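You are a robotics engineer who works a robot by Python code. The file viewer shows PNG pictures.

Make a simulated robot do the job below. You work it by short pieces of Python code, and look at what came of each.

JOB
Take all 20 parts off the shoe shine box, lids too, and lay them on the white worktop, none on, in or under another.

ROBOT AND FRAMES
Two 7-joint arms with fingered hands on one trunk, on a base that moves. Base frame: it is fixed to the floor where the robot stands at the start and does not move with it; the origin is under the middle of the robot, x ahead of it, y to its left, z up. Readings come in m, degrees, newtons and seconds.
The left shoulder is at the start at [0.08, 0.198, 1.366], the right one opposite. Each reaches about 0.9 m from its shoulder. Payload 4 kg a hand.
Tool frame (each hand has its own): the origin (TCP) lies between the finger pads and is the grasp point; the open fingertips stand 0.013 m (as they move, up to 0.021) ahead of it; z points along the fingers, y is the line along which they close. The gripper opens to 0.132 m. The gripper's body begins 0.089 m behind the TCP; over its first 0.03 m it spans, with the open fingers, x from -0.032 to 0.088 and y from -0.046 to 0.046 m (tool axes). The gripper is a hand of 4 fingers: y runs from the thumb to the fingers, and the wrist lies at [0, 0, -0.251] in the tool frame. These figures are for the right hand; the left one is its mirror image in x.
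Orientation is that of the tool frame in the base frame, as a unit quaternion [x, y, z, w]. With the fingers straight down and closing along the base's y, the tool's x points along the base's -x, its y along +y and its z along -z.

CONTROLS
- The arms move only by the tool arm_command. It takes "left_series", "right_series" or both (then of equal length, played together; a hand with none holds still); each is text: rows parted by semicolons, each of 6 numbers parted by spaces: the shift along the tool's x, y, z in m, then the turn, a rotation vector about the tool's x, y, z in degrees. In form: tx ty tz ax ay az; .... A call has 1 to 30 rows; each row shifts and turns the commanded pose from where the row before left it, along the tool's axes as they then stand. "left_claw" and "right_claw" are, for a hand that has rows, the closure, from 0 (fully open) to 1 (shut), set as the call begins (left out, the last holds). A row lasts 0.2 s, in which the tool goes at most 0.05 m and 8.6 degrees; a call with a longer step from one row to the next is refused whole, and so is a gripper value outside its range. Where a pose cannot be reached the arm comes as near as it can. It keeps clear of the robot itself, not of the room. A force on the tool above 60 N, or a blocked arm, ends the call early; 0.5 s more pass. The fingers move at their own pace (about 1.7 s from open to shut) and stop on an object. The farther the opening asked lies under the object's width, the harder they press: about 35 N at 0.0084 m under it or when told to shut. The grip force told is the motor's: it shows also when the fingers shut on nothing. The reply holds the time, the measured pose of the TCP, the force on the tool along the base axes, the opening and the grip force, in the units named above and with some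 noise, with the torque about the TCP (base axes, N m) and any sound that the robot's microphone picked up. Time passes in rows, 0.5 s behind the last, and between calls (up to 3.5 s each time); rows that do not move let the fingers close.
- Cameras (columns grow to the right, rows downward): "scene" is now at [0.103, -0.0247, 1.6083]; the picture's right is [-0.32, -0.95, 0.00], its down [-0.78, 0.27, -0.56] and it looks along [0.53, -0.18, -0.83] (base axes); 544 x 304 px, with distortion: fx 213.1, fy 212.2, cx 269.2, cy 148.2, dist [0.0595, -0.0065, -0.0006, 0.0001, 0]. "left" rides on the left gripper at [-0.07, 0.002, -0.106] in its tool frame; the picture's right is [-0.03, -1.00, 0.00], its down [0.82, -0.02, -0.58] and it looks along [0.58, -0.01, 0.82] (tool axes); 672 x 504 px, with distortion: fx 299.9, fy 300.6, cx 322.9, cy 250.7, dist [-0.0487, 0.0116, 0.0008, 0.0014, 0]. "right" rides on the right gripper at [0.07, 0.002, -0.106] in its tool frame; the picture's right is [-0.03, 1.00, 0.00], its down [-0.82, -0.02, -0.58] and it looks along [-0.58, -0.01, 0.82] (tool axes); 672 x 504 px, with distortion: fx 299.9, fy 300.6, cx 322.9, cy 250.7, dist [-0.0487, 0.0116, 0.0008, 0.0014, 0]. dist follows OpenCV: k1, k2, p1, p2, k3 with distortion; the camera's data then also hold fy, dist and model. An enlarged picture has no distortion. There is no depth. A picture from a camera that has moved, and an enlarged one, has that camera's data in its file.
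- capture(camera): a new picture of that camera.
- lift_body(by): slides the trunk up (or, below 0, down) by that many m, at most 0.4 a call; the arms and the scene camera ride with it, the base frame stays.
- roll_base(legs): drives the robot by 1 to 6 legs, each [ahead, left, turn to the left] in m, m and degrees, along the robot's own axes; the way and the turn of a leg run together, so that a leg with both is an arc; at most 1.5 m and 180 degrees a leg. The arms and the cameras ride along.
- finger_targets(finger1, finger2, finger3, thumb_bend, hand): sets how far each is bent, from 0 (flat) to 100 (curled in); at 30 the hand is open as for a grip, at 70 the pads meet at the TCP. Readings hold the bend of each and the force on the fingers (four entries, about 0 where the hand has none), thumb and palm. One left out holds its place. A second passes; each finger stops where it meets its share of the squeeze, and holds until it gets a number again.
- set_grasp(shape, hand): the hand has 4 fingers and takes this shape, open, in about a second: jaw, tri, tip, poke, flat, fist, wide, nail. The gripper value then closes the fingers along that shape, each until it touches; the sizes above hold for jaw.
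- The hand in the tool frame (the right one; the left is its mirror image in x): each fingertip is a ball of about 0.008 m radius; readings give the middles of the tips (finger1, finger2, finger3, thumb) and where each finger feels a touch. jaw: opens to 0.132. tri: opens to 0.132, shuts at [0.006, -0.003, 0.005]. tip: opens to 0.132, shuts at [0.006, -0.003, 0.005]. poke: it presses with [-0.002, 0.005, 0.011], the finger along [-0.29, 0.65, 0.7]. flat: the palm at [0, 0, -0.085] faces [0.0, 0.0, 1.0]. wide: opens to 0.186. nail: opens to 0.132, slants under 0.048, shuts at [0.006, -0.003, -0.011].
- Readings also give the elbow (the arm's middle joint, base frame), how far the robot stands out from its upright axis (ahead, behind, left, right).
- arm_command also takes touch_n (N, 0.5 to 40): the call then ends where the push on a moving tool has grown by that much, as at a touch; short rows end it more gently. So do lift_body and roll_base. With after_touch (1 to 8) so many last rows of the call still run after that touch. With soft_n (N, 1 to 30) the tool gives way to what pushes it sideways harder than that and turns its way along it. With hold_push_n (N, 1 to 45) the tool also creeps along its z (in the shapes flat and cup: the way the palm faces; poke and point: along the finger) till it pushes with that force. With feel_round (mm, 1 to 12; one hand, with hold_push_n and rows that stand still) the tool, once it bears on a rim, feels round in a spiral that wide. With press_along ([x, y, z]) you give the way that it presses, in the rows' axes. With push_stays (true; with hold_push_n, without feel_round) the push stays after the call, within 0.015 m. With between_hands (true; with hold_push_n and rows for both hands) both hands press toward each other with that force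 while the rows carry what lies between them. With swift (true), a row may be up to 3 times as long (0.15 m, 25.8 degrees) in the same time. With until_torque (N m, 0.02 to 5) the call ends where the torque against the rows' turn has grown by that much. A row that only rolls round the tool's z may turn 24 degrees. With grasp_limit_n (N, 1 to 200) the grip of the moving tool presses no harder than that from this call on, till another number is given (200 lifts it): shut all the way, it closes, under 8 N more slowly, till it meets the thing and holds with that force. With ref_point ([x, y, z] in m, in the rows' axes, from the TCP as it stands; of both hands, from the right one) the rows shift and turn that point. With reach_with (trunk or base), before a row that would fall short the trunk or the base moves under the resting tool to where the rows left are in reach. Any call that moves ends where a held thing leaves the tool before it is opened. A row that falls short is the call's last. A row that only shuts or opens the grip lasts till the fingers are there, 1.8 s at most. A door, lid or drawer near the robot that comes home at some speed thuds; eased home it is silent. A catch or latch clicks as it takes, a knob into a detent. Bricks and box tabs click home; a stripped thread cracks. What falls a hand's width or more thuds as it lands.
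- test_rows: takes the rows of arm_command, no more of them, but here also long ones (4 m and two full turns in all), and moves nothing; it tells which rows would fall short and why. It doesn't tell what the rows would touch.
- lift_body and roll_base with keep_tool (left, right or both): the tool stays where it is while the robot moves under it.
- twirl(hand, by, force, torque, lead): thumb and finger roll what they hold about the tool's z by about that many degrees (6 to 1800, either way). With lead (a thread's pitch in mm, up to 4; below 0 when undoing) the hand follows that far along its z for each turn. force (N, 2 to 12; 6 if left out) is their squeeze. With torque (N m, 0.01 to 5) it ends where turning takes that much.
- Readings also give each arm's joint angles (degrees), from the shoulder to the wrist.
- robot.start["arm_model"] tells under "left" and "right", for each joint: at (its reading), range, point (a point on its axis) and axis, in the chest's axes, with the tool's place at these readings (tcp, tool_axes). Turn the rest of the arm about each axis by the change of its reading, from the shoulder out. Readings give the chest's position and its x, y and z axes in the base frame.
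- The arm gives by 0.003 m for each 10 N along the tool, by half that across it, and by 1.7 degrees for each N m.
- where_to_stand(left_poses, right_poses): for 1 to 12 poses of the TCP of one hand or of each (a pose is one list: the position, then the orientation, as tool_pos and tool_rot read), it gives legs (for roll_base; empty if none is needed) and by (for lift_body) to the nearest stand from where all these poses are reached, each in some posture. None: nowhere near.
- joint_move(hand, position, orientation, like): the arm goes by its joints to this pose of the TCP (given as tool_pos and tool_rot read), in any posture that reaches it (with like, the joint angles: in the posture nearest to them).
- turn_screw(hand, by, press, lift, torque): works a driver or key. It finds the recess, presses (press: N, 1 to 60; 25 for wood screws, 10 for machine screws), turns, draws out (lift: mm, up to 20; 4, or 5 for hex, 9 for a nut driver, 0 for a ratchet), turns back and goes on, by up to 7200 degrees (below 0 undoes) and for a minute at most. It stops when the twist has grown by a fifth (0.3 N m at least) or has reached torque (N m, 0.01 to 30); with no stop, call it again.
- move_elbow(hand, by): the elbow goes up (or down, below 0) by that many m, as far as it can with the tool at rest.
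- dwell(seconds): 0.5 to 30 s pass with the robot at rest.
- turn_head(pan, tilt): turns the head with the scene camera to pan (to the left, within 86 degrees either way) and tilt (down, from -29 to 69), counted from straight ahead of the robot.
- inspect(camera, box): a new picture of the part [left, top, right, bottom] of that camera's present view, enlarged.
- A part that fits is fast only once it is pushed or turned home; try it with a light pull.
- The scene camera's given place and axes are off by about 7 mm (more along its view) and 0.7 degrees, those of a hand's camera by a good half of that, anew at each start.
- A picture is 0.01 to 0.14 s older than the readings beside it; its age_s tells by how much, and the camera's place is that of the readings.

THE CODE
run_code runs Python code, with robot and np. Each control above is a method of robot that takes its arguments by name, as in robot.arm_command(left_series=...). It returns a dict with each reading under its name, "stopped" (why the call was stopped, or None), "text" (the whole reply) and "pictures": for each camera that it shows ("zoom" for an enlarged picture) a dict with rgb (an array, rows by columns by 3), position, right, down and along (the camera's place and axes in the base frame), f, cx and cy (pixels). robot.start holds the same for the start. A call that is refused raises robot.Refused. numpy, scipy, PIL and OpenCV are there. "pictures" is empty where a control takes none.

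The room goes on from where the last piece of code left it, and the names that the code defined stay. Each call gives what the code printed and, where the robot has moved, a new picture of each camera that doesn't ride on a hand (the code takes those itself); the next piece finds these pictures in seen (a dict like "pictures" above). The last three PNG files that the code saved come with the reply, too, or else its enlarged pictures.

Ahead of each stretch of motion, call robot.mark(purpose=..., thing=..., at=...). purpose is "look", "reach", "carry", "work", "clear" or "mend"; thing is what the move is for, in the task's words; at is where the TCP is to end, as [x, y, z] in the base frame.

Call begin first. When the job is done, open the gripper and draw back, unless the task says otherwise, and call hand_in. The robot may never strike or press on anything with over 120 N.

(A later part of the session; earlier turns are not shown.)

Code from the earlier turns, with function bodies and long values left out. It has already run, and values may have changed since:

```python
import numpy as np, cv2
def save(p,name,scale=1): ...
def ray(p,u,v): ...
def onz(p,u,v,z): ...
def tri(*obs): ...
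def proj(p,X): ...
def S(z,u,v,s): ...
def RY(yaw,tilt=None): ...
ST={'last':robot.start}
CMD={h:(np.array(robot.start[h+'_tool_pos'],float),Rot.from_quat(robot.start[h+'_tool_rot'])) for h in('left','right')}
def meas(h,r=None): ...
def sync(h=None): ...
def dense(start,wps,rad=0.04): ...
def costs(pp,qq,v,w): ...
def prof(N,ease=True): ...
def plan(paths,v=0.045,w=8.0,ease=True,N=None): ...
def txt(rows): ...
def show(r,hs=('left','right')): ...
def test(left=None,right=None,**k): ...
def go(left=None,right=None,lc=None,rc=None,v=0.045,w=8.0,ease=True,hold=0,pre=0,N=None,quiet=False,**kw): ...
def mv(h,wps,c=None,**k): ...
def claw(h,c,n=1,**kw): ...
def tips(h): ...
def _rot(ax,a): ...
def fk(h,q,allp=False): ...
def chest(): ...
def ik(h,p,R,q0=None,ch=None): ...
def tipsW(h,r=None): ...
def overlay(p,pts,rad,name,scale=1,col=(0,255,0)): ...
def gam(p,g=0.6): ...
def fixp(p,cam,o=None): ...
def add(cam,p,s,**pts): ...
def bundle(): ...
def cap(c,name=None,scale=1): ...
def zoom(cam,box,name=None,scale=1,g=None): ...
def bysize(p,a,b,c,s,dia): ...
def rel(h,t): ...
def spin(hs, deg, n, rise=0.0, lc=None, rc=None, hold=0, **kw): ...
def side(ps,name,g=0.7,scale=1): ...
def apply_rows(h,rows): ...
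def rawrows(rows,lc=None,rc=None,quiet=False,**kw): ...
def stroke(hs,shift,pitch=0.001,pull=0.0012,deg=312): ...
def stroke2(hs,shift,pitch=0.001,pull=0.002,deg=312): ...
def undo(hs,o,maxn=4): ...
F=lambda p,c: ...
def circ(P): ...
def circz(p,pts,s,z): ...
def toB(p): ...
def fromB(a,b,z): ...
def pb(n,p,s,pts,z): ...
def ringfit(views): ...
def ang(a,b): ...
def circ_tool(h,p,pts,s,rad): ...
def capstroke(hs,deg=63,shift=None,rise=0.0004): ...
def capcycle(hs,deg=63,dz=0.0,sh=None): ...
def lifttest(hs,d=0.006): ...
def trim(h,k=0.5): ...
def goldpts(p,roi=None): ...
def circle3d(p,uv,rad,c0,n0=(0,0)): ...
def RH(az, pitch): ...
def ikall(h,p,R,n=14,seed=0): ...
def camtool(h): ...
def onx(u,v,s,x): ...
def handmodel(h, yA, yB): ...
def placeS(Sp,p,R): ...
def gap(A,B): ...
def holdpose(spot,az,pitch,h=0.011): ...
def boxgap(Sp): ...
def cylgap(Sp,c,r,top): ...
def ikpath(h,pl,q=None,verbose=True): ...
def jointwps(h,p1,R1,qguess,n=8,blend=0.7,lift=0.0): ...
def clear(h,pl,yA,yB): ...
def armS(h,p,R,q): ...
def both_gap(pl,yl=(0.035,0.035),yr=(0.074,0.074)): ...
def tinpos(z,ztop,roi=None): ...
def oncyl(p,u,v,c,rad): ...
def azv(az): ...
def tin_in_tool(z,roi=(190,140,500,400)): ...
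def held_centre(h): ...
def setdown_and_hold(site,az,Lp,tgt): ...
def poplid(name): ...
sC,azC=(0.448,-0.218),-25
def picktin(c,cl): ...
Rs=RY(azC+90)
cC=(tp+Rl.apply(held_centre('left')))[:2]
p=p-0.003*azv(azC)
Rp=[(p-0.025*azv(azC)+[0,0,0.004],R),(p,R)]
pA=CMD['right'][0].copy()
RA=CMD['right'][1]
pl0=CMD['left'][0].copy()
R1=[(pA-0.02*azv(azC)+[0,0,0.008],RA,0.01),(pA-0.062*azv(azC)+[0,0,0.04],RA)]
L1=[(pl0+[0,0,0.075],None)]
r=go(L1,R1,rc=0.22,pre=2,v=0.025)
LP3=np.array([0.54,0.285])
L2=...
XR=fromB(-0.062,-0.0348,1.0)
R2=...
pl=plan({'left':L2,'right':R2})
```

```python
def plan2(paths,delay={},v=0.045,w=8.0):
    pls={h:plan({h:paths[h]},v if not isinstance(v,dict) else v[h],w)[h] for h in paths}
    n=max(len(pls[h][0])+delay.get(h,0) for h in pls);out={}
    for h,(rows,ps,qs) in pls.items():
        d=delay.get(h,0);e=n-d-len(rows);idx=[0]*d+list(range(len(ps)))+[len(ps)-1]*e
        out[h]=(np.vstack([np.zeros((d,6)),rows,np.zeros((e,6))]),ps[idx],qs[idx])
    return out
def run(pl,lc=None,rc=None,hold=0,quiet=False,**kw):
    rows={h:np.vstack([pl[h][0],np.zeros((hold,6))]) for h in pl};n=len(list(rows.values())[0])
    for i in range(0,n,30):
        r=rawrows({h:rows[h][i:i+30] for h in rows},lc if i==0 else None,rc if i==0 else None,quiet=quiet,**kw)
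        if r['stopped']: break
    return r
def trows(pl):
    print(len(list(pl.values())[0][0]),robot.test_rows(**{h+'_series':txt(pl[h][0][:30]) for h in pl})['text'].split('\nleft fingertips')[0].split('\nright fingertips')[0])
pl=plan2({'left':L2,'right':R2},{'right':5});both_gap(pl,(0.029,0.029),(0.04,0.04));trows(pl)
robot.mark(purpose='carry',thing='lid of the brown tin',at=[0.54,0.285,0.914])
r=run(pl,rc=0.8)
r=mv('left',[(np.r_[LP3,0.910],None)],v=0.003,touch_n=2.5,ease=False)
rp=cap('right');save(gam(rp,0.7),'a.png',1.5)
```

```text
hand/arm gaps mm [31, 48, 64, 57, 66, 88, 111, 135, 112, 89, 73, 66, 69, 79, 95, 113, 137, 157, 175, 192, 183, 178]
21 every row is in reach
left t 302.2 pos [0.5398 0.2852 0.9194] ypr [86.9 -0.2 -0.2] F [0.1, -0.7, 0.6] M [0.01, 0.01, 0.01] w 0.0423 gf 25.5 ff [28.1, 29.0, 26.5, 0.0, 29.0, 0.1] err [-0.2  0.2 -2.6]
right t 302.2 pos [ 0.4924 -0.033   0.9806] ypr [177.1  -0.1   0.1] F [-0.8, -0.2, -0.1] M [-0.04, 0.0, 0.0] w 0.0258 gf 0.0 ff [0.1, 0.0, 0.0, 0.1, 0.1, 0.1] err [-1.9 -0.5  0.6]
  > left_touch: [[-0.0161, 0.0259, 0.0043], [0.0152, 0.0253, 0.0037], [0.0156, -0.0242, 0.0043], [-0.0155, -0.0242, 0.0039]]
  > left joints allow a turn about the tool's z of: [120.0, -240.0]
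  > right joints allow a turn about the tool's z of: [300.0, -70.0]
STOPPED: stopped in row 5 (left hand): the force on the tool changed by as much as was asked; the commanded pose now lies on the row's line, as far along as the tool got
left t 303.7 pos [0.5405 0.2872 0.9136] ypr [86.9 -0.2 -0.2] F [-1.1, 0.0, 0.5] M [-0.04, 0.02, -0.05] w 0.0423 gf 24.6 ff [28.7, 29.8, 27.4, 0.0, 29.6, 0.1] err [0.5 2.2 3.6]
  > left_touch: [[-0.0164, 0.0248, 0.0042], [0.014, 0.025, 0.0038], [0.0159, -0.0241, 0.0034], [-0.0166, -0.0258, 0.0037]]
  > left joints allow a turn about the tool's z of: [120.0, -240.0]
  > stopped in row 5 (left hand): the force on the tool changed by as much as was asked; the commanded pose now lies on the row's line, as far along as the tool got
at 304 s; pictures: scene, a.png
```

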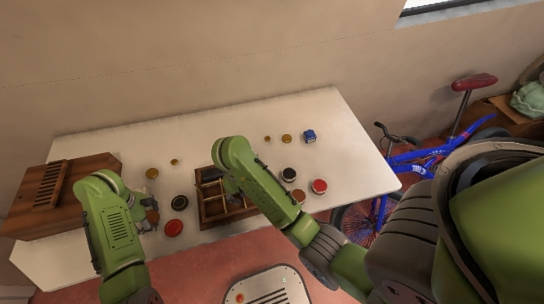

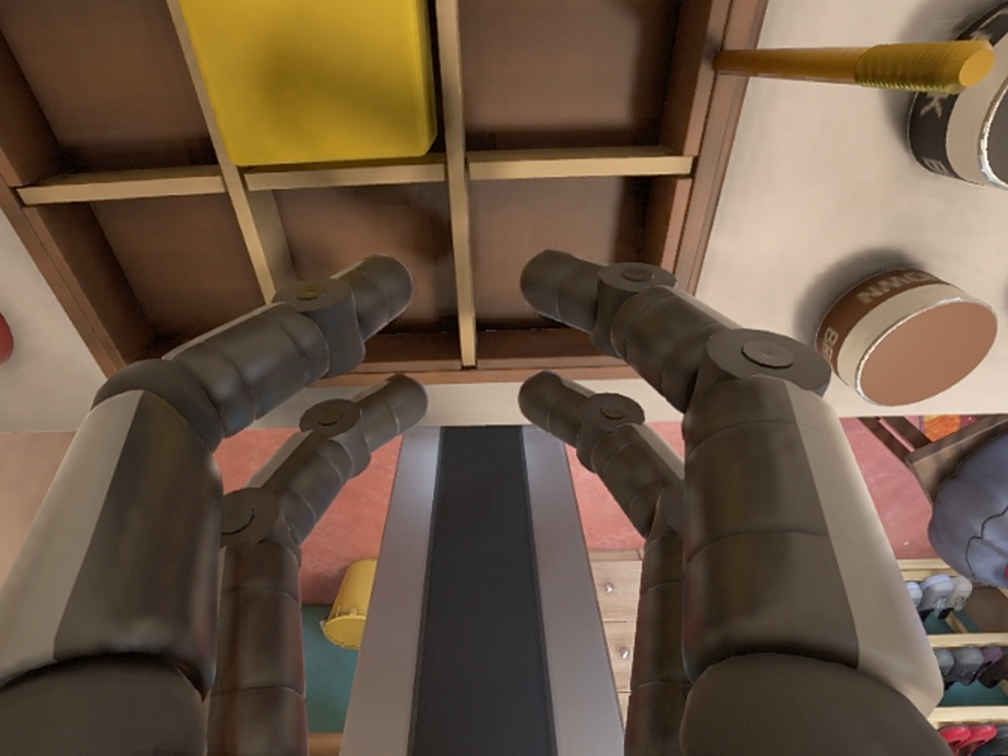

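```python
a1=onz(*S(rp,450,60,1.5),0.9345);a2=onz(*S(rp,469,355,1.5),0.9345);print(toB(a1),toB(a2),ang(a2,a1))
bR=np.interp(-0.06,[toB(a2)[0],toB(a1)[0]],[toB(a2)[1],toB(a1)[1]])
trim('right',0.5)
G=fromB(-0.060,bR,0.932);pl0=CMD['left'][0]
robot.mark(purpose='reach',thing='right short divider',at=[float(x) for x in G])
pl=plan2({'left':[(np.r_[pl0[:2],0.98],None,0.03),([0.51,0.22,1.02],RY(130))],'right':[(G+[0,0,0.02],RY(177)),(G,RY(177))]},{'left':2},v={'left':0.045,'right':0.012})
both_gap(pl,(0.04,0.04),(0.02,0.02))
r=run(pl,lc=0.52,hold=1)
r=rawrows({'right':np.zeros((3,6))},None,1.0,grasp_limit_n=15);tips('right')
robot.mark(purpose='carry',thing='right short divider',at=[0.47,-0.40,0.918])
r=mv('right',[(G+[0,0,0.026],None)],v=0.004,touch_n=15,hold=2)
rp=cap('right');save(gam(rp,0.7),'a.png',1.5)
```

```text
[ 0.0024 -0.031 ] [-0.0914 -0.0324] -2.2098163270909135
hand/arm gaps mm [181, 180, 178, 177, 174, 170, 166, 156, 145, 135, 128, 124]
left t 306.3 pos [0.5089 0.2204 1.022 ] ypr [129.9   0.3   0. ] F [0.3, 0.3, -0.4] M [0.04, -0.01, -0.01] w 0.063 gf 0.1 ff [0.0, 0.0, 0.0, 0.0, 0.0, 0.0] err [-1.1  0.4  2. ]
right t 306.3 pos [ 0.4946 -0.0306  0.9331] ypr [177.1  -0.1   0.1] F [0.2, -0.7, 0.5] M [-0.01, -0.01, 0.02] w 0.0258 gf 0.1 ff [0.0, 0.1, 0.1, 0.0, 0.1, 0.0] err [-1.9 -0.8  1.1]
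  > left joints allow a turn about the tool's z of: [160.0, -210.0]
  > right joints allow a turn about the tool's z of: [290.0, -70.0]
right t 308.1 pos [ 0.4947 -0.0305  0.933 ] ypr [177.1  -0.1   0.1] F [0.1, -0.1, -0.4] M [0.02, 0.03, -0.02] w 0.0019 gf 14.5 ff [14.1, 13.9, 14.0, 0.0, 14.1, 0.0] err [-1.8 -0.7  1. ]
  > left_mean force: [0.16, 0.18, 0.06]
  > right_mean force: [0.02, 0.22, 0.11]
  > right_touch: [[0.0178, 0.0015, 0.0049], [-0.0176, 0.003, 0.0051], [-0.0182, -0.0014, 0.0046], [0.0191, -0.0032, 0.0042]]
  > right joints allow a turn about the tool's z of: [290.0, -70.0]
right tip w 0.0019 [[0.0184, 0.0075, 0.005], [-0.018, 0.0076, 0.005], [-0.0176, -0.0068, 0.0044], [0.0187, -0.0081, 0.0041]] [70.0, 70.0, 70.0, 69.0]
right t 310.3 pos [ 0.4945 -0.0302  0.9591] ypr [177.1  -0.1   0.1] F [-0.3, -1.3, 0.2] M [0.0, 0.0, -0.01] w 0.002 gf 15.3 ff [14.0, 14.0, 14.0, 0.1, 14.0, 0.0] err [-2.  -0.4  1.1]
  > left_mean force: [0.13, 0.41, -0.01]
  > right_mean force: [-0.26, 0.07, -0.38]
  > right_touch: [[0.0179, 0.003, 0.0056], [-0.0176, 0.0033, 0.0049], [-0.0182, -0.0018, 0.0047], [0.0195, -0.0024, 0.0043]]
  > right joints allow a turn about the tool's z of: [300.0, -60.0]
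at 310 s; pictures: scene, a.png
```

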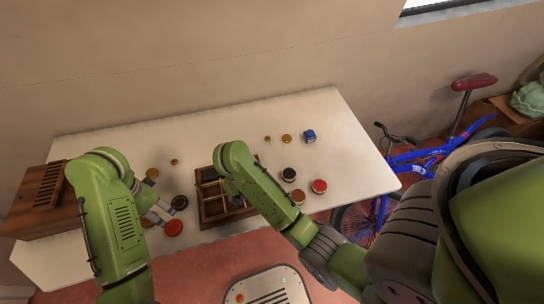

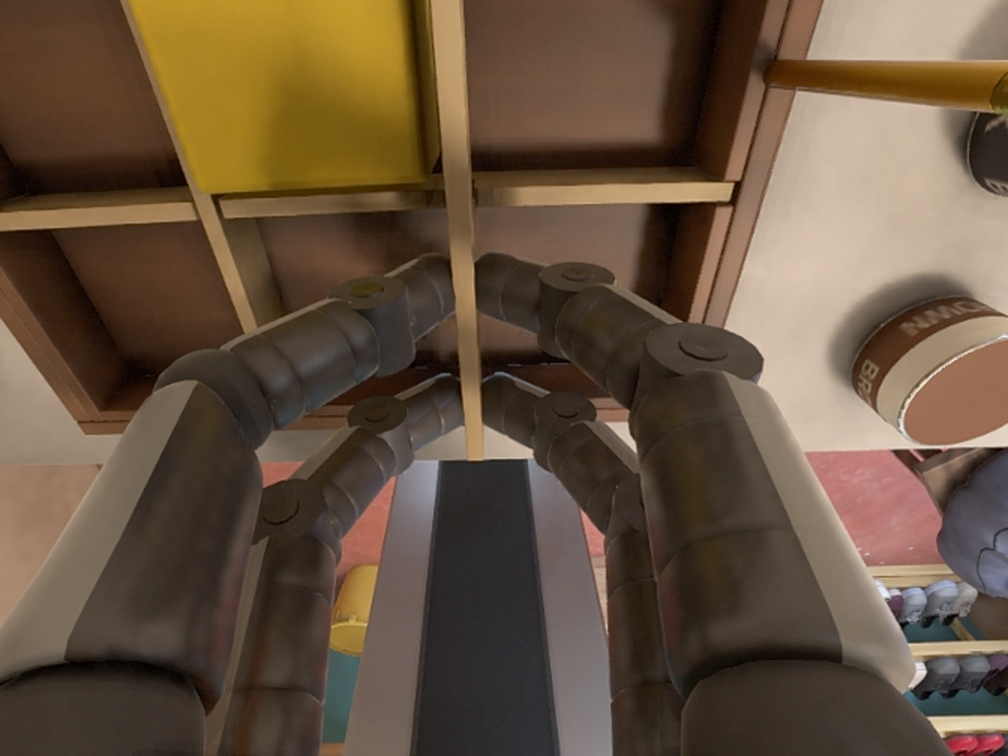

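```python
pr0=CMD['right'][0];D1=np.array([0.467,-0.405])
XL=fromB(-0.060,0.036,0.98)
pl=plan2({'right':[(np.r_[pr0[:2],1.05],None,0.025),([0.475,-0.2,1.05],None),(np.r_[D1,1.02],None,0.04),(np.r_[D1,0.926],None)],'left':[(XL+[0,0.02,0.045],RY(172)),(XL,RY(177))]},{'left':5},v=0.04)
both_gap(pl,(0.03,0.03),(0.01,0.01));clear('left',pl['left'],0.04,0.04);trows(pl)
r=run(pl,lc=0.8,quiet=True)
r=mv('right',[(np.r_[D1,0.913],None)],v=0.003,touch_n=2,ease=False)
lp=cap('left');save(gam(lp,0.7),'a.png',1.5);rp=cap('right');save(gam(rp,0.7),'b.png',1.2)
```

```text
hand/arm gaps mm [121, 120, 120, 139, 178, 218, 241, 251, 260, 263, 253, 243, 236, 235, 237, 237]
left box gap 0.0257 table gap 0.0662
15 right hand would fall short: row 8, 9, 10, 11, 12 (row 8: the arm would meet the robot's body; short by 0.016 m and 0.0 degrees; another posture of the arm reaches the last pose; with reach_with the robot looks for a place from which the rows are in reach)
right t 314.5 pos [ 0.4734 -0.2289  1.0325] ypr [177.1  -0.1   0.1] F [0.0, 0.1, 0.5] M [-0.01, -0.02, -0.02] w 0.002 gf 14.6 ff [13.8, 13.6, 13.9, 0.1, 13.6, 0.1] err [  6.4 176.1 119.5]
  > right_touch: [[0.0176, 0.002, 0.0047], [-0.0183, 0.0026, 0.0044], [-0.0176, -0.002, 0.0052], [0.019, -0.0027, 0.0044]]
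  > right joints allow a turn about the tool's z of: [340.0, -20.0]
at 315 s; pictures: scene, a.png, b.png
```

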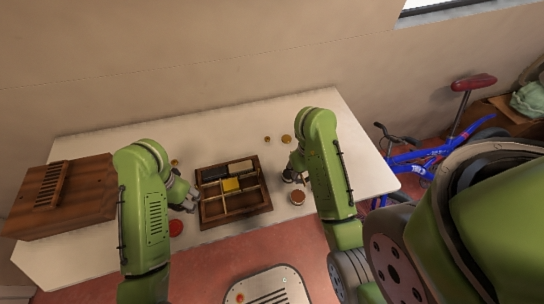

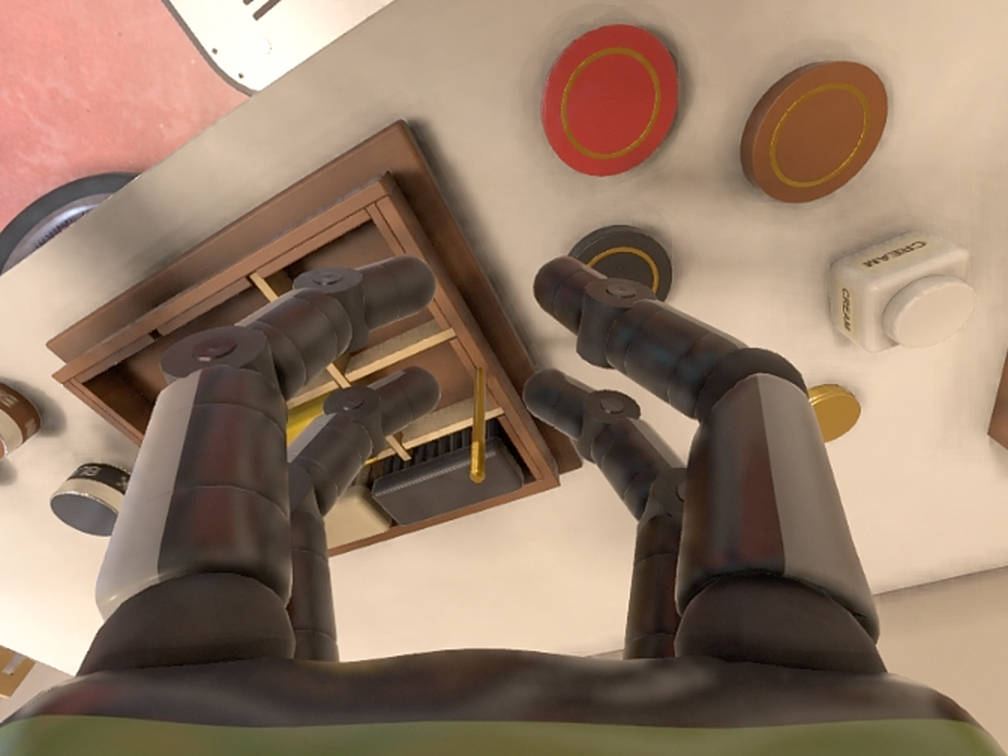

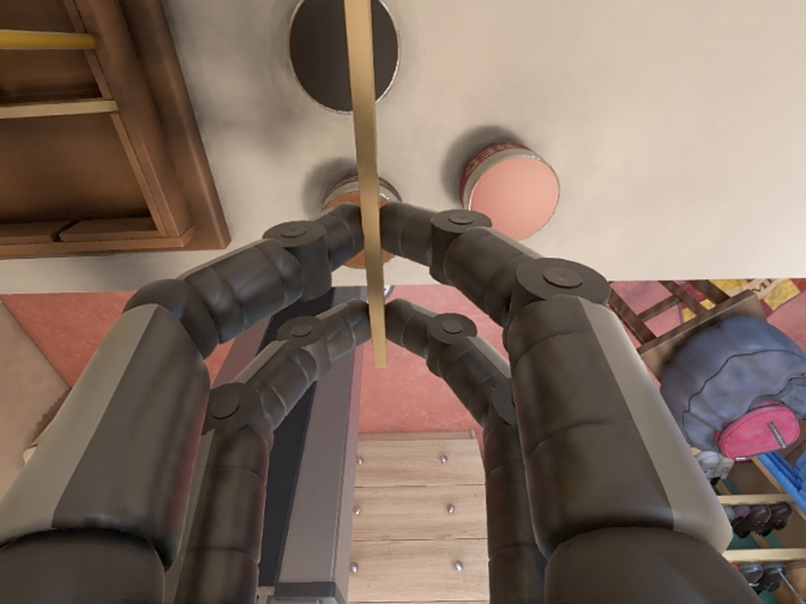

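```python
print(ST['last']['text'])
for h in('left','right'): CMD[h]=meas(h)
def ok(pl):
    t=robot.test_rows(**{h+'_series':txt(pl[h][0][:30]) for h in pl})['text'].split('\nleft fingertips')[0].split('\nright fingertips')[0]
    good='every row is in reach' in t
    if not good: print('TEST:',t)
    return good
_run=run
def run(pl,*a,**k):
    if not ok(pl): raise RuntimeError('not in reach')
    r=_run(pl,*a,**k)
    for h in pl:
        if np.linalg.norm(meas(h)[0]-CMD[h][0])>0.008 and not r['stopped']:
            print(r['text']);CMD[h]=meas(h);raise RuntimeError('fell short '+h)
    return r
pl=plan2({'right':[([0.485,-0.31,0.995],RY(177)),(np.r_[D1,0.975],RY(177),0.03),(np.r_[D1,0.926],RY(177))],'left':[(XL+[0,0.02,0.045],RY(172)),(XL,RY(177))]},v=0.04)
print(ok(pl));both_gap(pl,(0.03,0.03),(0.01,0.01));clear('left',pl['left'],0.03,0.03)
```

```text
time: 314.5
left_tool_pos: [0.5049, 0.144, 1.0243]
left_tool_rot: [0.965, -0.261, 0.0, 0.005]
left_contact_force: [-0.7, -0.4, -0.1]
left_moment: [-0.01, 0.04, 0.0]
left_grip_width: 0.0267
left_grip_force: 0.0
left_shape: tip
left_bend: [62.0, 62.0, 62.0, 62.0]
left_finger forces: [0.0, 0.0, 0.1, 0.0, 0.1, 0.1]
left_fingertips: [[-0.0184, 0.0212, 0.0051], [0.0183, 0.021, 0.0052], [0.018, -0.0216, 0.005], [-0.0175, -0.0208, 0.005]]
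left_joint angles: [-8.9, -34.0, 70.8, 78.2, 115.3, 154.0, 3.8]
left_elbow: [0.2168, 0.1951, 1.1834]
right_tool_pos: [0.4734, -0.2289, 1.0325]
right_tool_rot: [1.0, -0.025, -0.001, 0.001]
right_contact_force: [0.0, 0.1, 0.5]
right_moment: [-0.01, -0.02, -0.02]
right_grip_width: 0.002
right_grip_force: 14.6
right_shape: tip
right_bend: [70.0, 70.0, 70.0, 69.0]
right_finger forces: [13.8, 13.6, 13.9, 0.1, 13.6, 0.1]
right_fingertips: [[0.0184, 0.0075, 0.005], [-0.018, 0.0076, 0.005], [-0.0176, -0.0068, 0.0044], [0.0187, -0.0081, 0.0041]]
right_touch: [[0.0176, 0.002, 0.0047], [-0.0183, 0.0026, 0.0044], [-0.0176, -0.002, 0.0052], [0.019, -0.0027, 0.0044]]
right_joint angles: [6.0, -45.0, 77.4, 82.2, 115.5, 153.1, -157.8]
right_elbow: [0.1832, -0.1975, 1.1929]
right joints allow a turn about the tool's z of: [340.0, -20.0]
trunk travel left (down, up): [-0.838, 0.002]
robot x, y, heading: [0.1016, -0.0022, -0.2]
stands out: [0.469, 0.275, 0.275, 0.282]
chest position: [0.1028, 0.0001, 1.4306]
chest axes: [[1.0, -0.0031, -0.0011], [0.0031, 1.0, 0.0002], [0.0011, -0.0002, 1.0]]
head pan, tilt: [-19.0, 55.8]
True
hand/arm gaps mm [245, 247, 251, 251, 246, 241, 240, 240, 239]
left box gap 0.0272 table gap 0.0662
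at 315 s; pictures: scene
```

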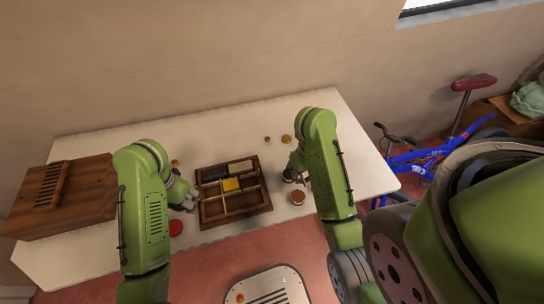

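```python
pl=plan2({'right':[([0.48,-0.31,0.995],RY(172)),(np.r_[D1,0.975],RY(167),0.03),(np.r_[D1,0.926],RY(167))],'left':[(XL+[0,0.02,0.045],RY(172)),(XL,RY(177))]},v=0.04)
r=run(pl,hold=1)
r=mv('right',[(np.r_[D1,0.913],None)],v=0.003,touch_n=2,ease=False)
lp=cap('left');save(gam(lp,0.7),'a.png',1.5);rp=cap('right');save(gam(rp,0.7),'b.png',1.2)
```

```text
right t 315.8 pos [ 0.4728 -0.233   1.0322] ypr [177.1  -0.2   0. ] F [0.3, 0.3, 0.7] M [-0.05, 0.0, 0.01] w 0.002 gf 15.3 ff [13.8, 13.7, 14.0, 0.0, 13.6, 0.1] err [  5.8 172.  106.2]
left t 315.8 pos [0.5048 0.1284 1.0239] ypr [153.9  -0.    0.4] F [-0.2, 0.4, 0.9] M [-0.01, -0.01, 0.02] w 0.0267 gf 0.2 ff [0.0, 0.0, 0.0, 0.0, 0.0, 0.0] err [ 4.7 90.3 43.9]
  > right_touch: [[0.0178, 0.0021, 0.0051], [-0.0176, 0.0029, 0.0049], [-0.0177, -0.0023, 0.0056], [0.0183, -0.0033, 0.0033]]
  > right hand out of reach, approached as far as the arm can: row 1 (row 1: the arm would meet the robot's body; short by 0.015 m and 1.0 degrees)
  > left joints allow a turn about the tool's z of: [190.0, -170.0]
  > right joints allow a turn about the tool's z of: [340.0, -10.0]
time: 315.8
left_tool_pos: [0.5048, 0.1284, 1.0239]
left_tool_rot: [0.974, -0.226, -0.001, 0.003]
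left_contact_force: [-0.2, 0.4, 0.9]
left_moment: [-0.01, -0.01, 0.02]
left_grip_width: 0.0267
left_grip_force: 0.2
left_shape: tip
left_bend: [62.0, 62.0, 62.0, 62.0]
left_finger forces: [0.0, 0.0, 0.0, 0.0, 0.0, 0.0]
left_fingertips: [[-0.0184, 0.0212, 0.0051], [0.0183, 0.021, 0.0052], [0.018, -0.0216, 0.005], [-0.0175, -0.0208, 0.005]]
left_joint angles: [-11.6, -32.9, 69.3, 79.0, 114.0, 155.2, 9.4]
left_elbow: [0.2181, 0.1919, 1.1754]
right_tool_pos: [0.4728, -0.233, 1.0322]
right_tool_rot: [1.0, -0.025, -0.002, 0.0]
right_contact_force: [0.3, 0.3, 0.7]
right_moment: [-0.05, 0.0, 0.01]
right_grip_width: 0.002
right_grip_force: 15.3
right_shape: tip
right_bend: [70.0, 70.0, 70.0, 69.0]
right_finger forces: [13.8, 13.7, 14.0, 0.0, 13.6, 0.1]
right_fingertips: [[0.0184, 0.0075, 0.005], [-0.018, 0.0076, 0.005], [-0.0176, -0.0068, 0.0044], [0.0187, -0.0081, 0.0041]]
right_touch: [[0.0178, 0.0021, 0.0051], [-0.0176, 0.0029, 0.0049], [-0.0177, -0.0023, 0.0056], [0.0183, -0.0033, 0.0033]]
right_joint angles: [6.6, -44.7, 77.1, 82.2, 115.8, 152.7, -158.0]
right_elbow: [0.1825, -0.1967, 1.1885]
right hand out of reach, approached as far as the arm can: row 1 (row 1: the arm would meet the robot's body; short by 0.015 m and 1.0 degrees)
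left joints allow a turn about the tool's z of: [190.0, -170.0]
right joints allow a turn about the tool's z of: [340.0, -10.0]
trunk travel left (down, up): [-0.835, 0.005]
robot x, y, heading: [0.1016, -0.0022, -0.2]
stands out: [0.469, 0.275, 0.278, 0.285]
chest position: [0.1028, 0.0, 1.4306]
chest axes: [[1.0, -0.0031, -0.0012], [0.0031, 1.0, 0.0003], [0.0012, -0.0003, 1.0]]
head pan, tilt: [-19.0, 55.8]
Traceback (most recent call last):
  File "code107", line 3, in <module>
    r=run(pl,hold=1)
  File "code106", line 15, in run
    print(r['text']);CMD[h]=meas(h);raise RuntimeError('fell short '+h)
                                    ^^^^^^^^^^^^^^^^^^^^^^^^^^^^^^^^^^^
RuntimeError: fell short right
at 316 s; pictures: scene
```

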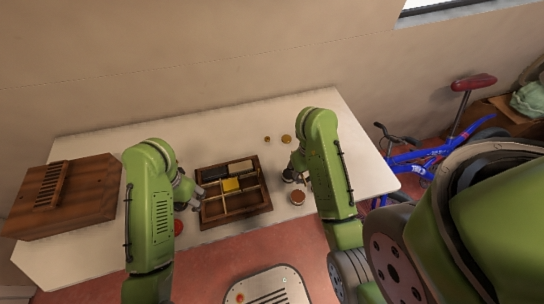

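```python
for h in('left','right'): CMD[h]=meas(h)
D1=np.array([0.535,-0.41])
robot.mark(purpose='carry',thing='right short divider',at=[0.535,-0.41,0.918])
pl=plan2({'right':[([0.535,-0.235,1.02],RY(160),0.03),([0.545,-0.33,0.995],RY(120)),(np.r_[D1,0.97],RY(92),0.03),(np.r_[D1,0.926],RY(87))],'left':[(XL+[0,0.02,0.045],RY(172)),(XL,RY(177))]},v=0.04)
o=ikpath('right',pl['right'])
r=run(pl,hold=1)
r=mv('right',[(np.r_[D1,0.913],None)],v=0.003,touch_n=2,ease=False)
lp=cap('left');save(gam(lp,0.7),'a.png',1.5);rp=cap('right');save(gam(rp,0.7),'b.png',1.2)
```

```text
right ([7, -45, 78, 82, 116, 153, -158], np.float64(0.0))
   right ([7, -27, 67, 75, 116, 153, -140], np.float64(0.0))
   right ([14, -19, 58, 75, 117, 152, -124], np.float64(0.0))
   right ([22, -12, 49, 76, 119, 149, -107], np.float64(0.0))
   right ([30, -4, 38, 76, 124, 143, -88], np.float64(0.0))
   right ([31, -2, 31, 76, 131, 133, -77], np.float64(0.0))
right t 319.6 pos [ 0.5358 -0.4122  0.927 ] ypr [86.9  0.2 -0.1] F [-0.4, 0.8, -0.4] M [0.01, 0.01, -0.01] w 0.002 gf 14.9 ff [14.0, 13.6, 13.8, 0.0, 13.7, 0.0] err [ 0.8 -2.2  1. ]
left t 319.6 pos [0.4996 0.0372 0.9817] ypr [176.8  -0.1   0. ] F [0.7, 0.5, -0.9] M [-0.02, -0.02, 0.0] w 0.0267 gf 0.1 ff [0.0, 0.0, 0.0, 0.1, 0.0, 0.0] err [-0.5 -0.9  1.7]
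  > right_touch: [[0.0181, 0.0018, 0.0047], [-0.018, 0.0024, 0.0044], [-0.0174, -0.0021, 0.0046], [0.0184, -0.003, 0.0041]]
  > left joints allow a turn about the tool's z of: [240.0, -130.0]
  > right joints allow a turn about the tool's z of: [250.0, -100.0]
STOPPED: stopped in row 4 (right hand): the force on the tool changed by as much as was asked; the commanded pose now lies on the row's line, as far along as the tool got
right t 321.0 pos [ 0.5357 -0.4128  0.923 ] ypr [86.8  0.4 -0.1] F [0.3, 0.3, 0.4] M [-0.08, 0.02, 0.0] w 0.0028 gf 14.8 ff [15.0, 13.4, 13.6, 0.0, 14.8, 0.1] err [ 0.7 -2.8 10. ]
  > right_touch: [[0.0178, 0.0023, 0.0036], [-0.0192, 0.003, 0.0048], [-0.018, -0.0017, 0.0051], [0.0184, -0.0023, 0.0035]]
  > right joints allow a turn about the tool's z of: [250.0, -100.0]
  > stopped in row 4 (right hand): the force on the tool changed by as much as was asked; the commanded pose now lies on the row's line, as far along as the tool got
at 321 s; pictures: scene, a.png, b.png
```

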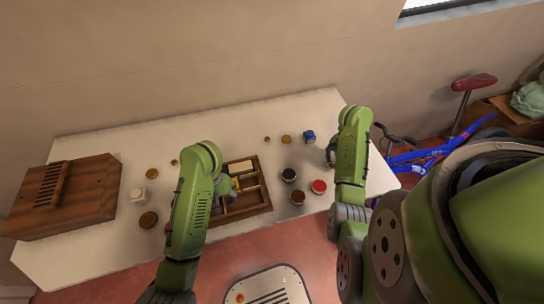

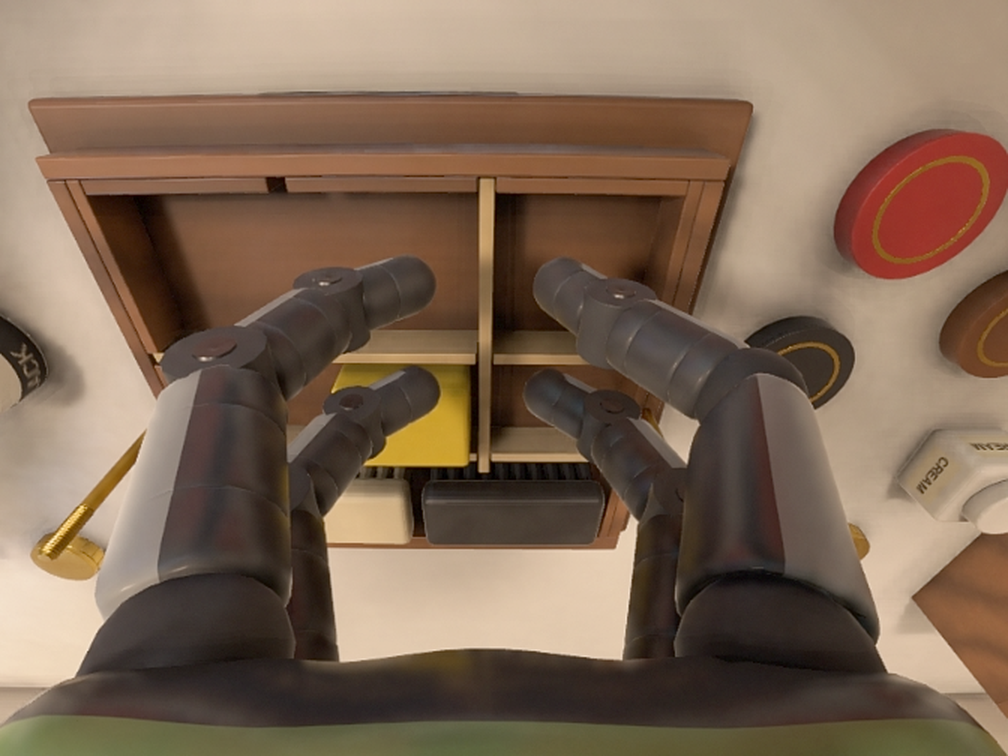

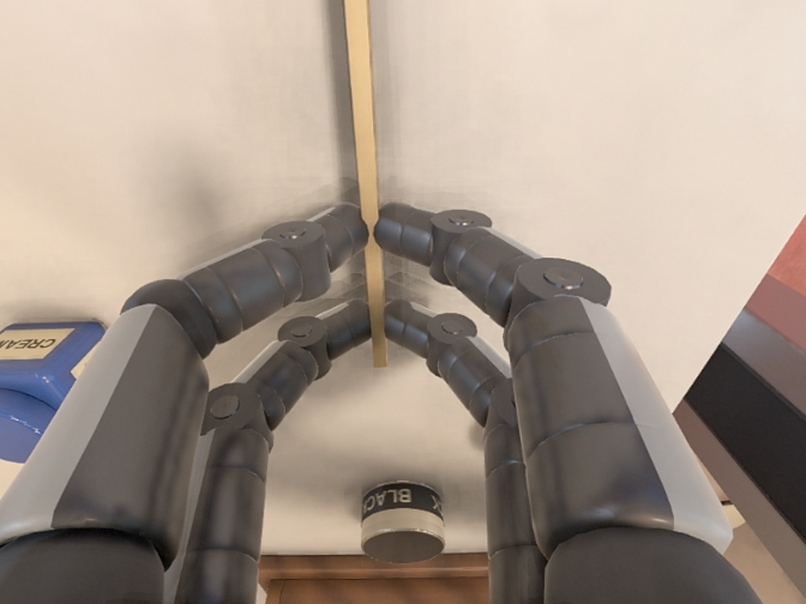

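```python
r=rawrows({'right':np.tile([0,0,0.0015,0,0.85,0],(3,1))},touch_n=2.5)
a1=onz(*S(lp,486,185,1.5),0.9345);a2=onz(*S(lp,484,468,1.5),0.9345);print(toB(a1),toB(a2),ang(a1,a2))
bL=np.interp(-0.06,[toB(a1)[0],toB(a2)[0]],[toB(a1)[1],toB(a2)[1]])
trim('left',0.5);G=fromB(-0.059,bL,0.931);pr0=CMD['right'][0]
robot.mark(purpose='reach',thing='left short divider',at=[float(x) for x in G])
pl=plan2({'right':[(np.r_[pr0[:2],0.98],RY(87),0.03),([0.55,-0.30,1.02],RY(87))],'left':[(G+[0,0,0.02],RY(177)),(G,RY(177))]},{'right':3},v={'right':0.045,'left':0.012})
both_gap(pl,(0.02,0.02),(0.02,0.02))
r=run(pl,rc=0.8,hold=1)
r=rawrows({'left':np.zeros((3,6))},1.0,None,grasp_limit_n=22);tips('left')
robot.mark(purpose='carry',thing='left short divider',at=[0.50,0.37,0.918])
r=mv('left',[(G+[0,0,0.026],None)],v=0.005,touch_n=15,hold=1)
lp=cap('left');save(gam(lp,0.7),'a.png',1.2);zs=zoom('scene',[270,120,390,215],'b.png',2,0.8)
```

```text
STOPPED: stopped in row 3 (right hand): the force on the tool changed by as much as was asked; the commanded pose now lies on the row's line, as far along as the tool got
right t 323.1 pos [ 0.5363 -0.4128  0.9203] ypr [86.8  2.1 -0.2] F [0.0, -0.2, 1.1] M [-0.07, -0.01, -0.01] w 0.0028 gf 14.8 ff [14.9, 13.5, 13.9, 0.1, 14.4, 0.1] err [0.6 0.1 1.8]
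  > right_touch: [[0.0175, 0.0018, 0.0041], [-0.0177, 0.0026, 0.005], [-0.0184, -0.0018, 0.0059], [0.0197, -0.0037, 0.0038]]
  > right joints allow a turn about the tool's z of: [250.0, -100.0]
  > stopped in row 3 (right hand): the force on the tool changed by as much as was asked; the commanded pose now lies on the row's line, as far along as the tool got
[-0.0967  0.034 ] [0.0357 0.0361] -2.169497751084902
hand/arm gaps mm [243, 243, 243, 243, 244, 242, 232, 214, 201, 194]
right t 326.0 pos [ 0.5496 -0.2996  1.0228] ypr [86.8 -0.4  0.3] F [-0.4, -0.6, 0.0] M [-0.01, 0.0, -0.02] w 0.0256 gf 0.0 ff [0.1, 0.1, 0.0, 0.0, 0.0, 0.1] err [-0.4  0.4  2.8]
left t 326.0 pos [0.4993 0.0378 0.9312] ypr [176.8  -0.1   0. ] F [0.2, -0.8, -1.0] M [-0.03, 0.0, 0.02] w 0.0267 gf 0.1 ff [0.0, 0.1, 0.1, 0.1, 0.1, 0.0] err [-1.8  1.2  0.2]
  > left joints allow a turn about the tool's z of: [250.0, -120.0]
  > right joints allow a turn about the tool's z of: [250.0, -110.0]
left t 327.9 pos [0.4993 0.0383 0.931 ] ypr [176.7   0.1  -0.2] F [-0.3, 1.7, -0.1] M [0.0, -0.03, -0.02] w 0.0 gf 22.0 ff [19.0, 21.8, 20.9, 0.0, 21.4, 0.0] err [-1.8  1.7  0. ]
  > left_mean force: [-0.2, 0.64, 0.34]
  > left_touch: [[-0.0188, 0.0027, 0.0042], [0.018, 0.0022, 0.0053], [0.0182, -0.0019, 0.0041], [-0.0181, -0.0012, 0.005]]
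  > right_mean force: [0.06, 0.02, 0.1]
  > left joints allow a turn about the tool's z of: [250.0, -120.0]
left tip w 0.0 [[-0.0184, 0.0079, 0.0049], [0.0173, 0.0066, 0.0045], [0.0183, -0.0069, 0.0047], [-0.0193, -0.0065, 0.004]] [70.0, 70.0, 70.0, 70.0]
left t 329.7 pos [0.5006 0.0373 0.9574] ypr [176.9  -0.   -0.1] F [-0.5, -0.2, 0.5] M [-0.02, 0.03, 0.05] w 0.0 gf 22.3 ff [20.0, 21.9, 21.4, 0.0, 20.6, 0.0] err [-0.5  0.7  0.4]
  > left_touch: [[-0.0191, 0.002, 0.0051], [0.0177, 0.0032, 0.005], [0.0187, -0.0017, 0.0052], [-0.0174, -0.0021, 0.0045]]
  > left joints allow a turn about the tool's z of: [240.0, -130.0]
at 330 s; pictures: scene, a.png, b.png
```

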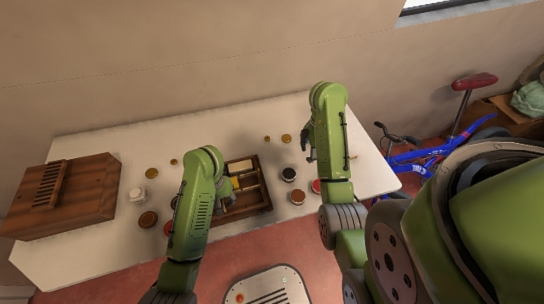

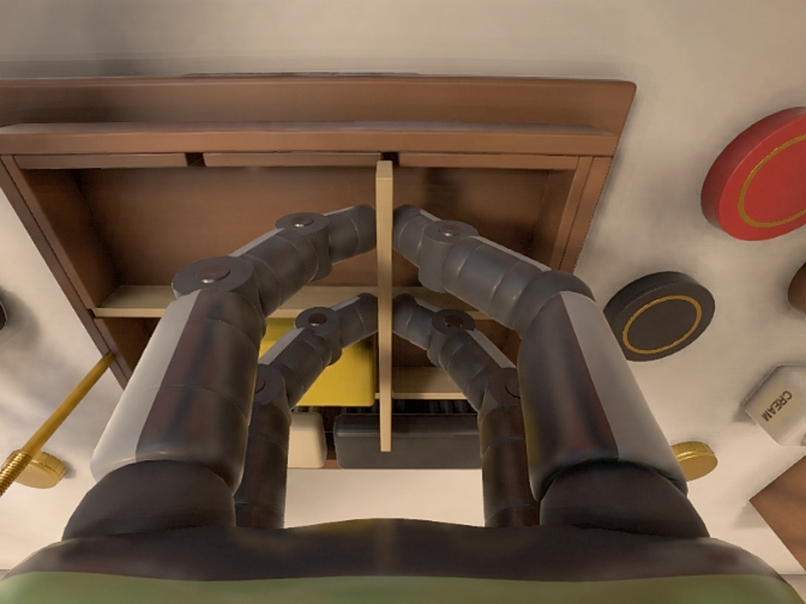

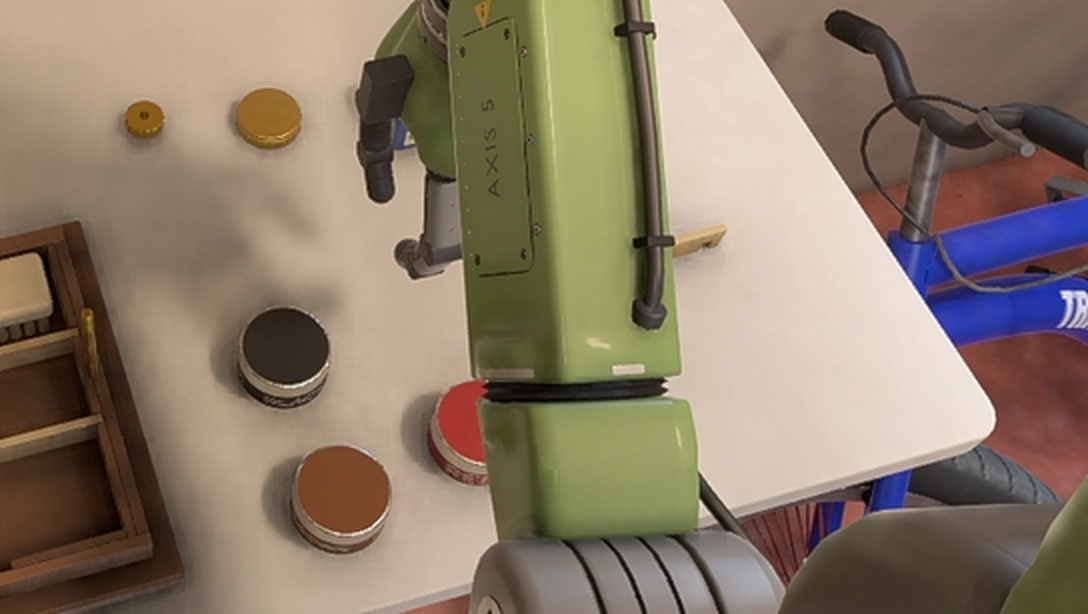

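```python
pl0=CMD['left'][0];D2=np.array([0.50,0.46]);YF=fromB(-0.027,-0.060,0.98)
pl=plan2({'left':[(np.r_[pl0[:2]+[0.008,0],1.048],None,0.02),([0.545,0.17,1.048],RY(155)),([0.535,0.33,1.015],RY(112)),(np.r_[D2,0.975],RY(90),0.03),(np.r_[D2,0.928],RY(87))],'right':[([0.54,-0.17,1.05],RY(87)),(YF+[0,0,0.06],RY(87),0.025),(YF,RY(87))]},{'right':4},v=0.04)
both_gap(pl,(0.01,0.01),(0.02,0.02));clear('right',pl['right'],0.021,0.021);ikpath('left',pl['left'])
r=run(pl,hold=1)
r=mv('left',[(np.r_[D2,0.912],None)],v=0.003,touch_n=2,ease=False)
rp=cap('right');save(gam(rp,0.7),'a.png',1.8);lp=cap('left');save(gam(lp,0.7),'b.png',1.0)
```

```text
hand/arm gaps mm [192, 192, 193, 212, 251, 268, 272, 271, 262, 253, 242, 233, 252, 248, 244, 243, 245, 246]
right box gap 0.0139 table gap 0.0662
   left ([-26, -14, 37, 89, 120, 147, 54], np.float64(0.0))
   left ([-23, -26, 73, 71, 107, 163, 35], np.float64(0.0))
   left ([-4, -30, 79, 66, 115, 154, 5], np.float64(0.0))
   left ([10, -31, 82, 61, 123, 145, -25], np.float64(0.0))
   left ([24, -29, 82, 53, 129, 135, -55], np.float64(0.0))
   left ([39, -19, 75, 44, 137, 124, -82], np.float64(0.0))
   left ([40, -17, 68, 43, 141, 116, -81], np.float64(0.0))
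left t 334.3 pos [0.501  0.4601 0.9282] ypr [86.8  0.1  0.2] F [-0.1, -0.4, 0.3] M [0.0, -0.01, -0.01] w 0.0 gf 22.1 ff [21.4, 21.3, 20.8, 0.0, 21.5, 0.1] err [1.  0.1 0.2]
right t 334.3 pos [ 0.5282 -0.0595  0.9838] ypr [86.8 -0.4  0.3] F [-0.9, 0.3, -0.2] M [0.0, 0.02, -0.01] w 0.0256 gf 0.0 ff [0.0, 0.1, 0.1, 0.0, 0.1, 0.1] err [0.3 0.1 3.8]
  > left_touch: [[-0.0189, 0.0027, 0.0029], [0.0183, 0.0033, 0.0049], [0.0193, -0.002, 0.0047], [-0.018, -0.002, 0.0045]]
  > left joints allow a turn about the tool's z of: [90.0, -260.0]
  > right joints allow a turn about the tool's z of: [220.0, -150.0]
STOPPED: stopped in row 6 (left hand): the force on the tool changed by as much as was asked; the commanded pose now lies on the row's line, as far along as the tool got
left t 336.3 pos [0.501  0.4606 0.9159] ypr [86.8  0.1  0.2] F [1.1, 0.6, 1.7] M [0.0, 0.02, -0.01] w 0.0 gf 21.7 ff [21.4, 21.2, 21.1, 0.0, 21.9, 0.0] err [1.  0.6 3.9]
  > left_touch: [[-0.0184, 0.0031, 0.0044], [0.0181, 0.0024, 0.0048], [0.0184, -0.0013, 0.0052], [-0.0177, -0.0016, 0.0056]]
  > left joints allow a turn about the tool's z of: [100.0, -260.0]
  > stopped in row 6 (left hand): the force on the tool changed by as much as was asked; the commanded pose now lies on the row's line, as far along as the tool got
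at 336 s; pictures: scene, a.png, b.png
```

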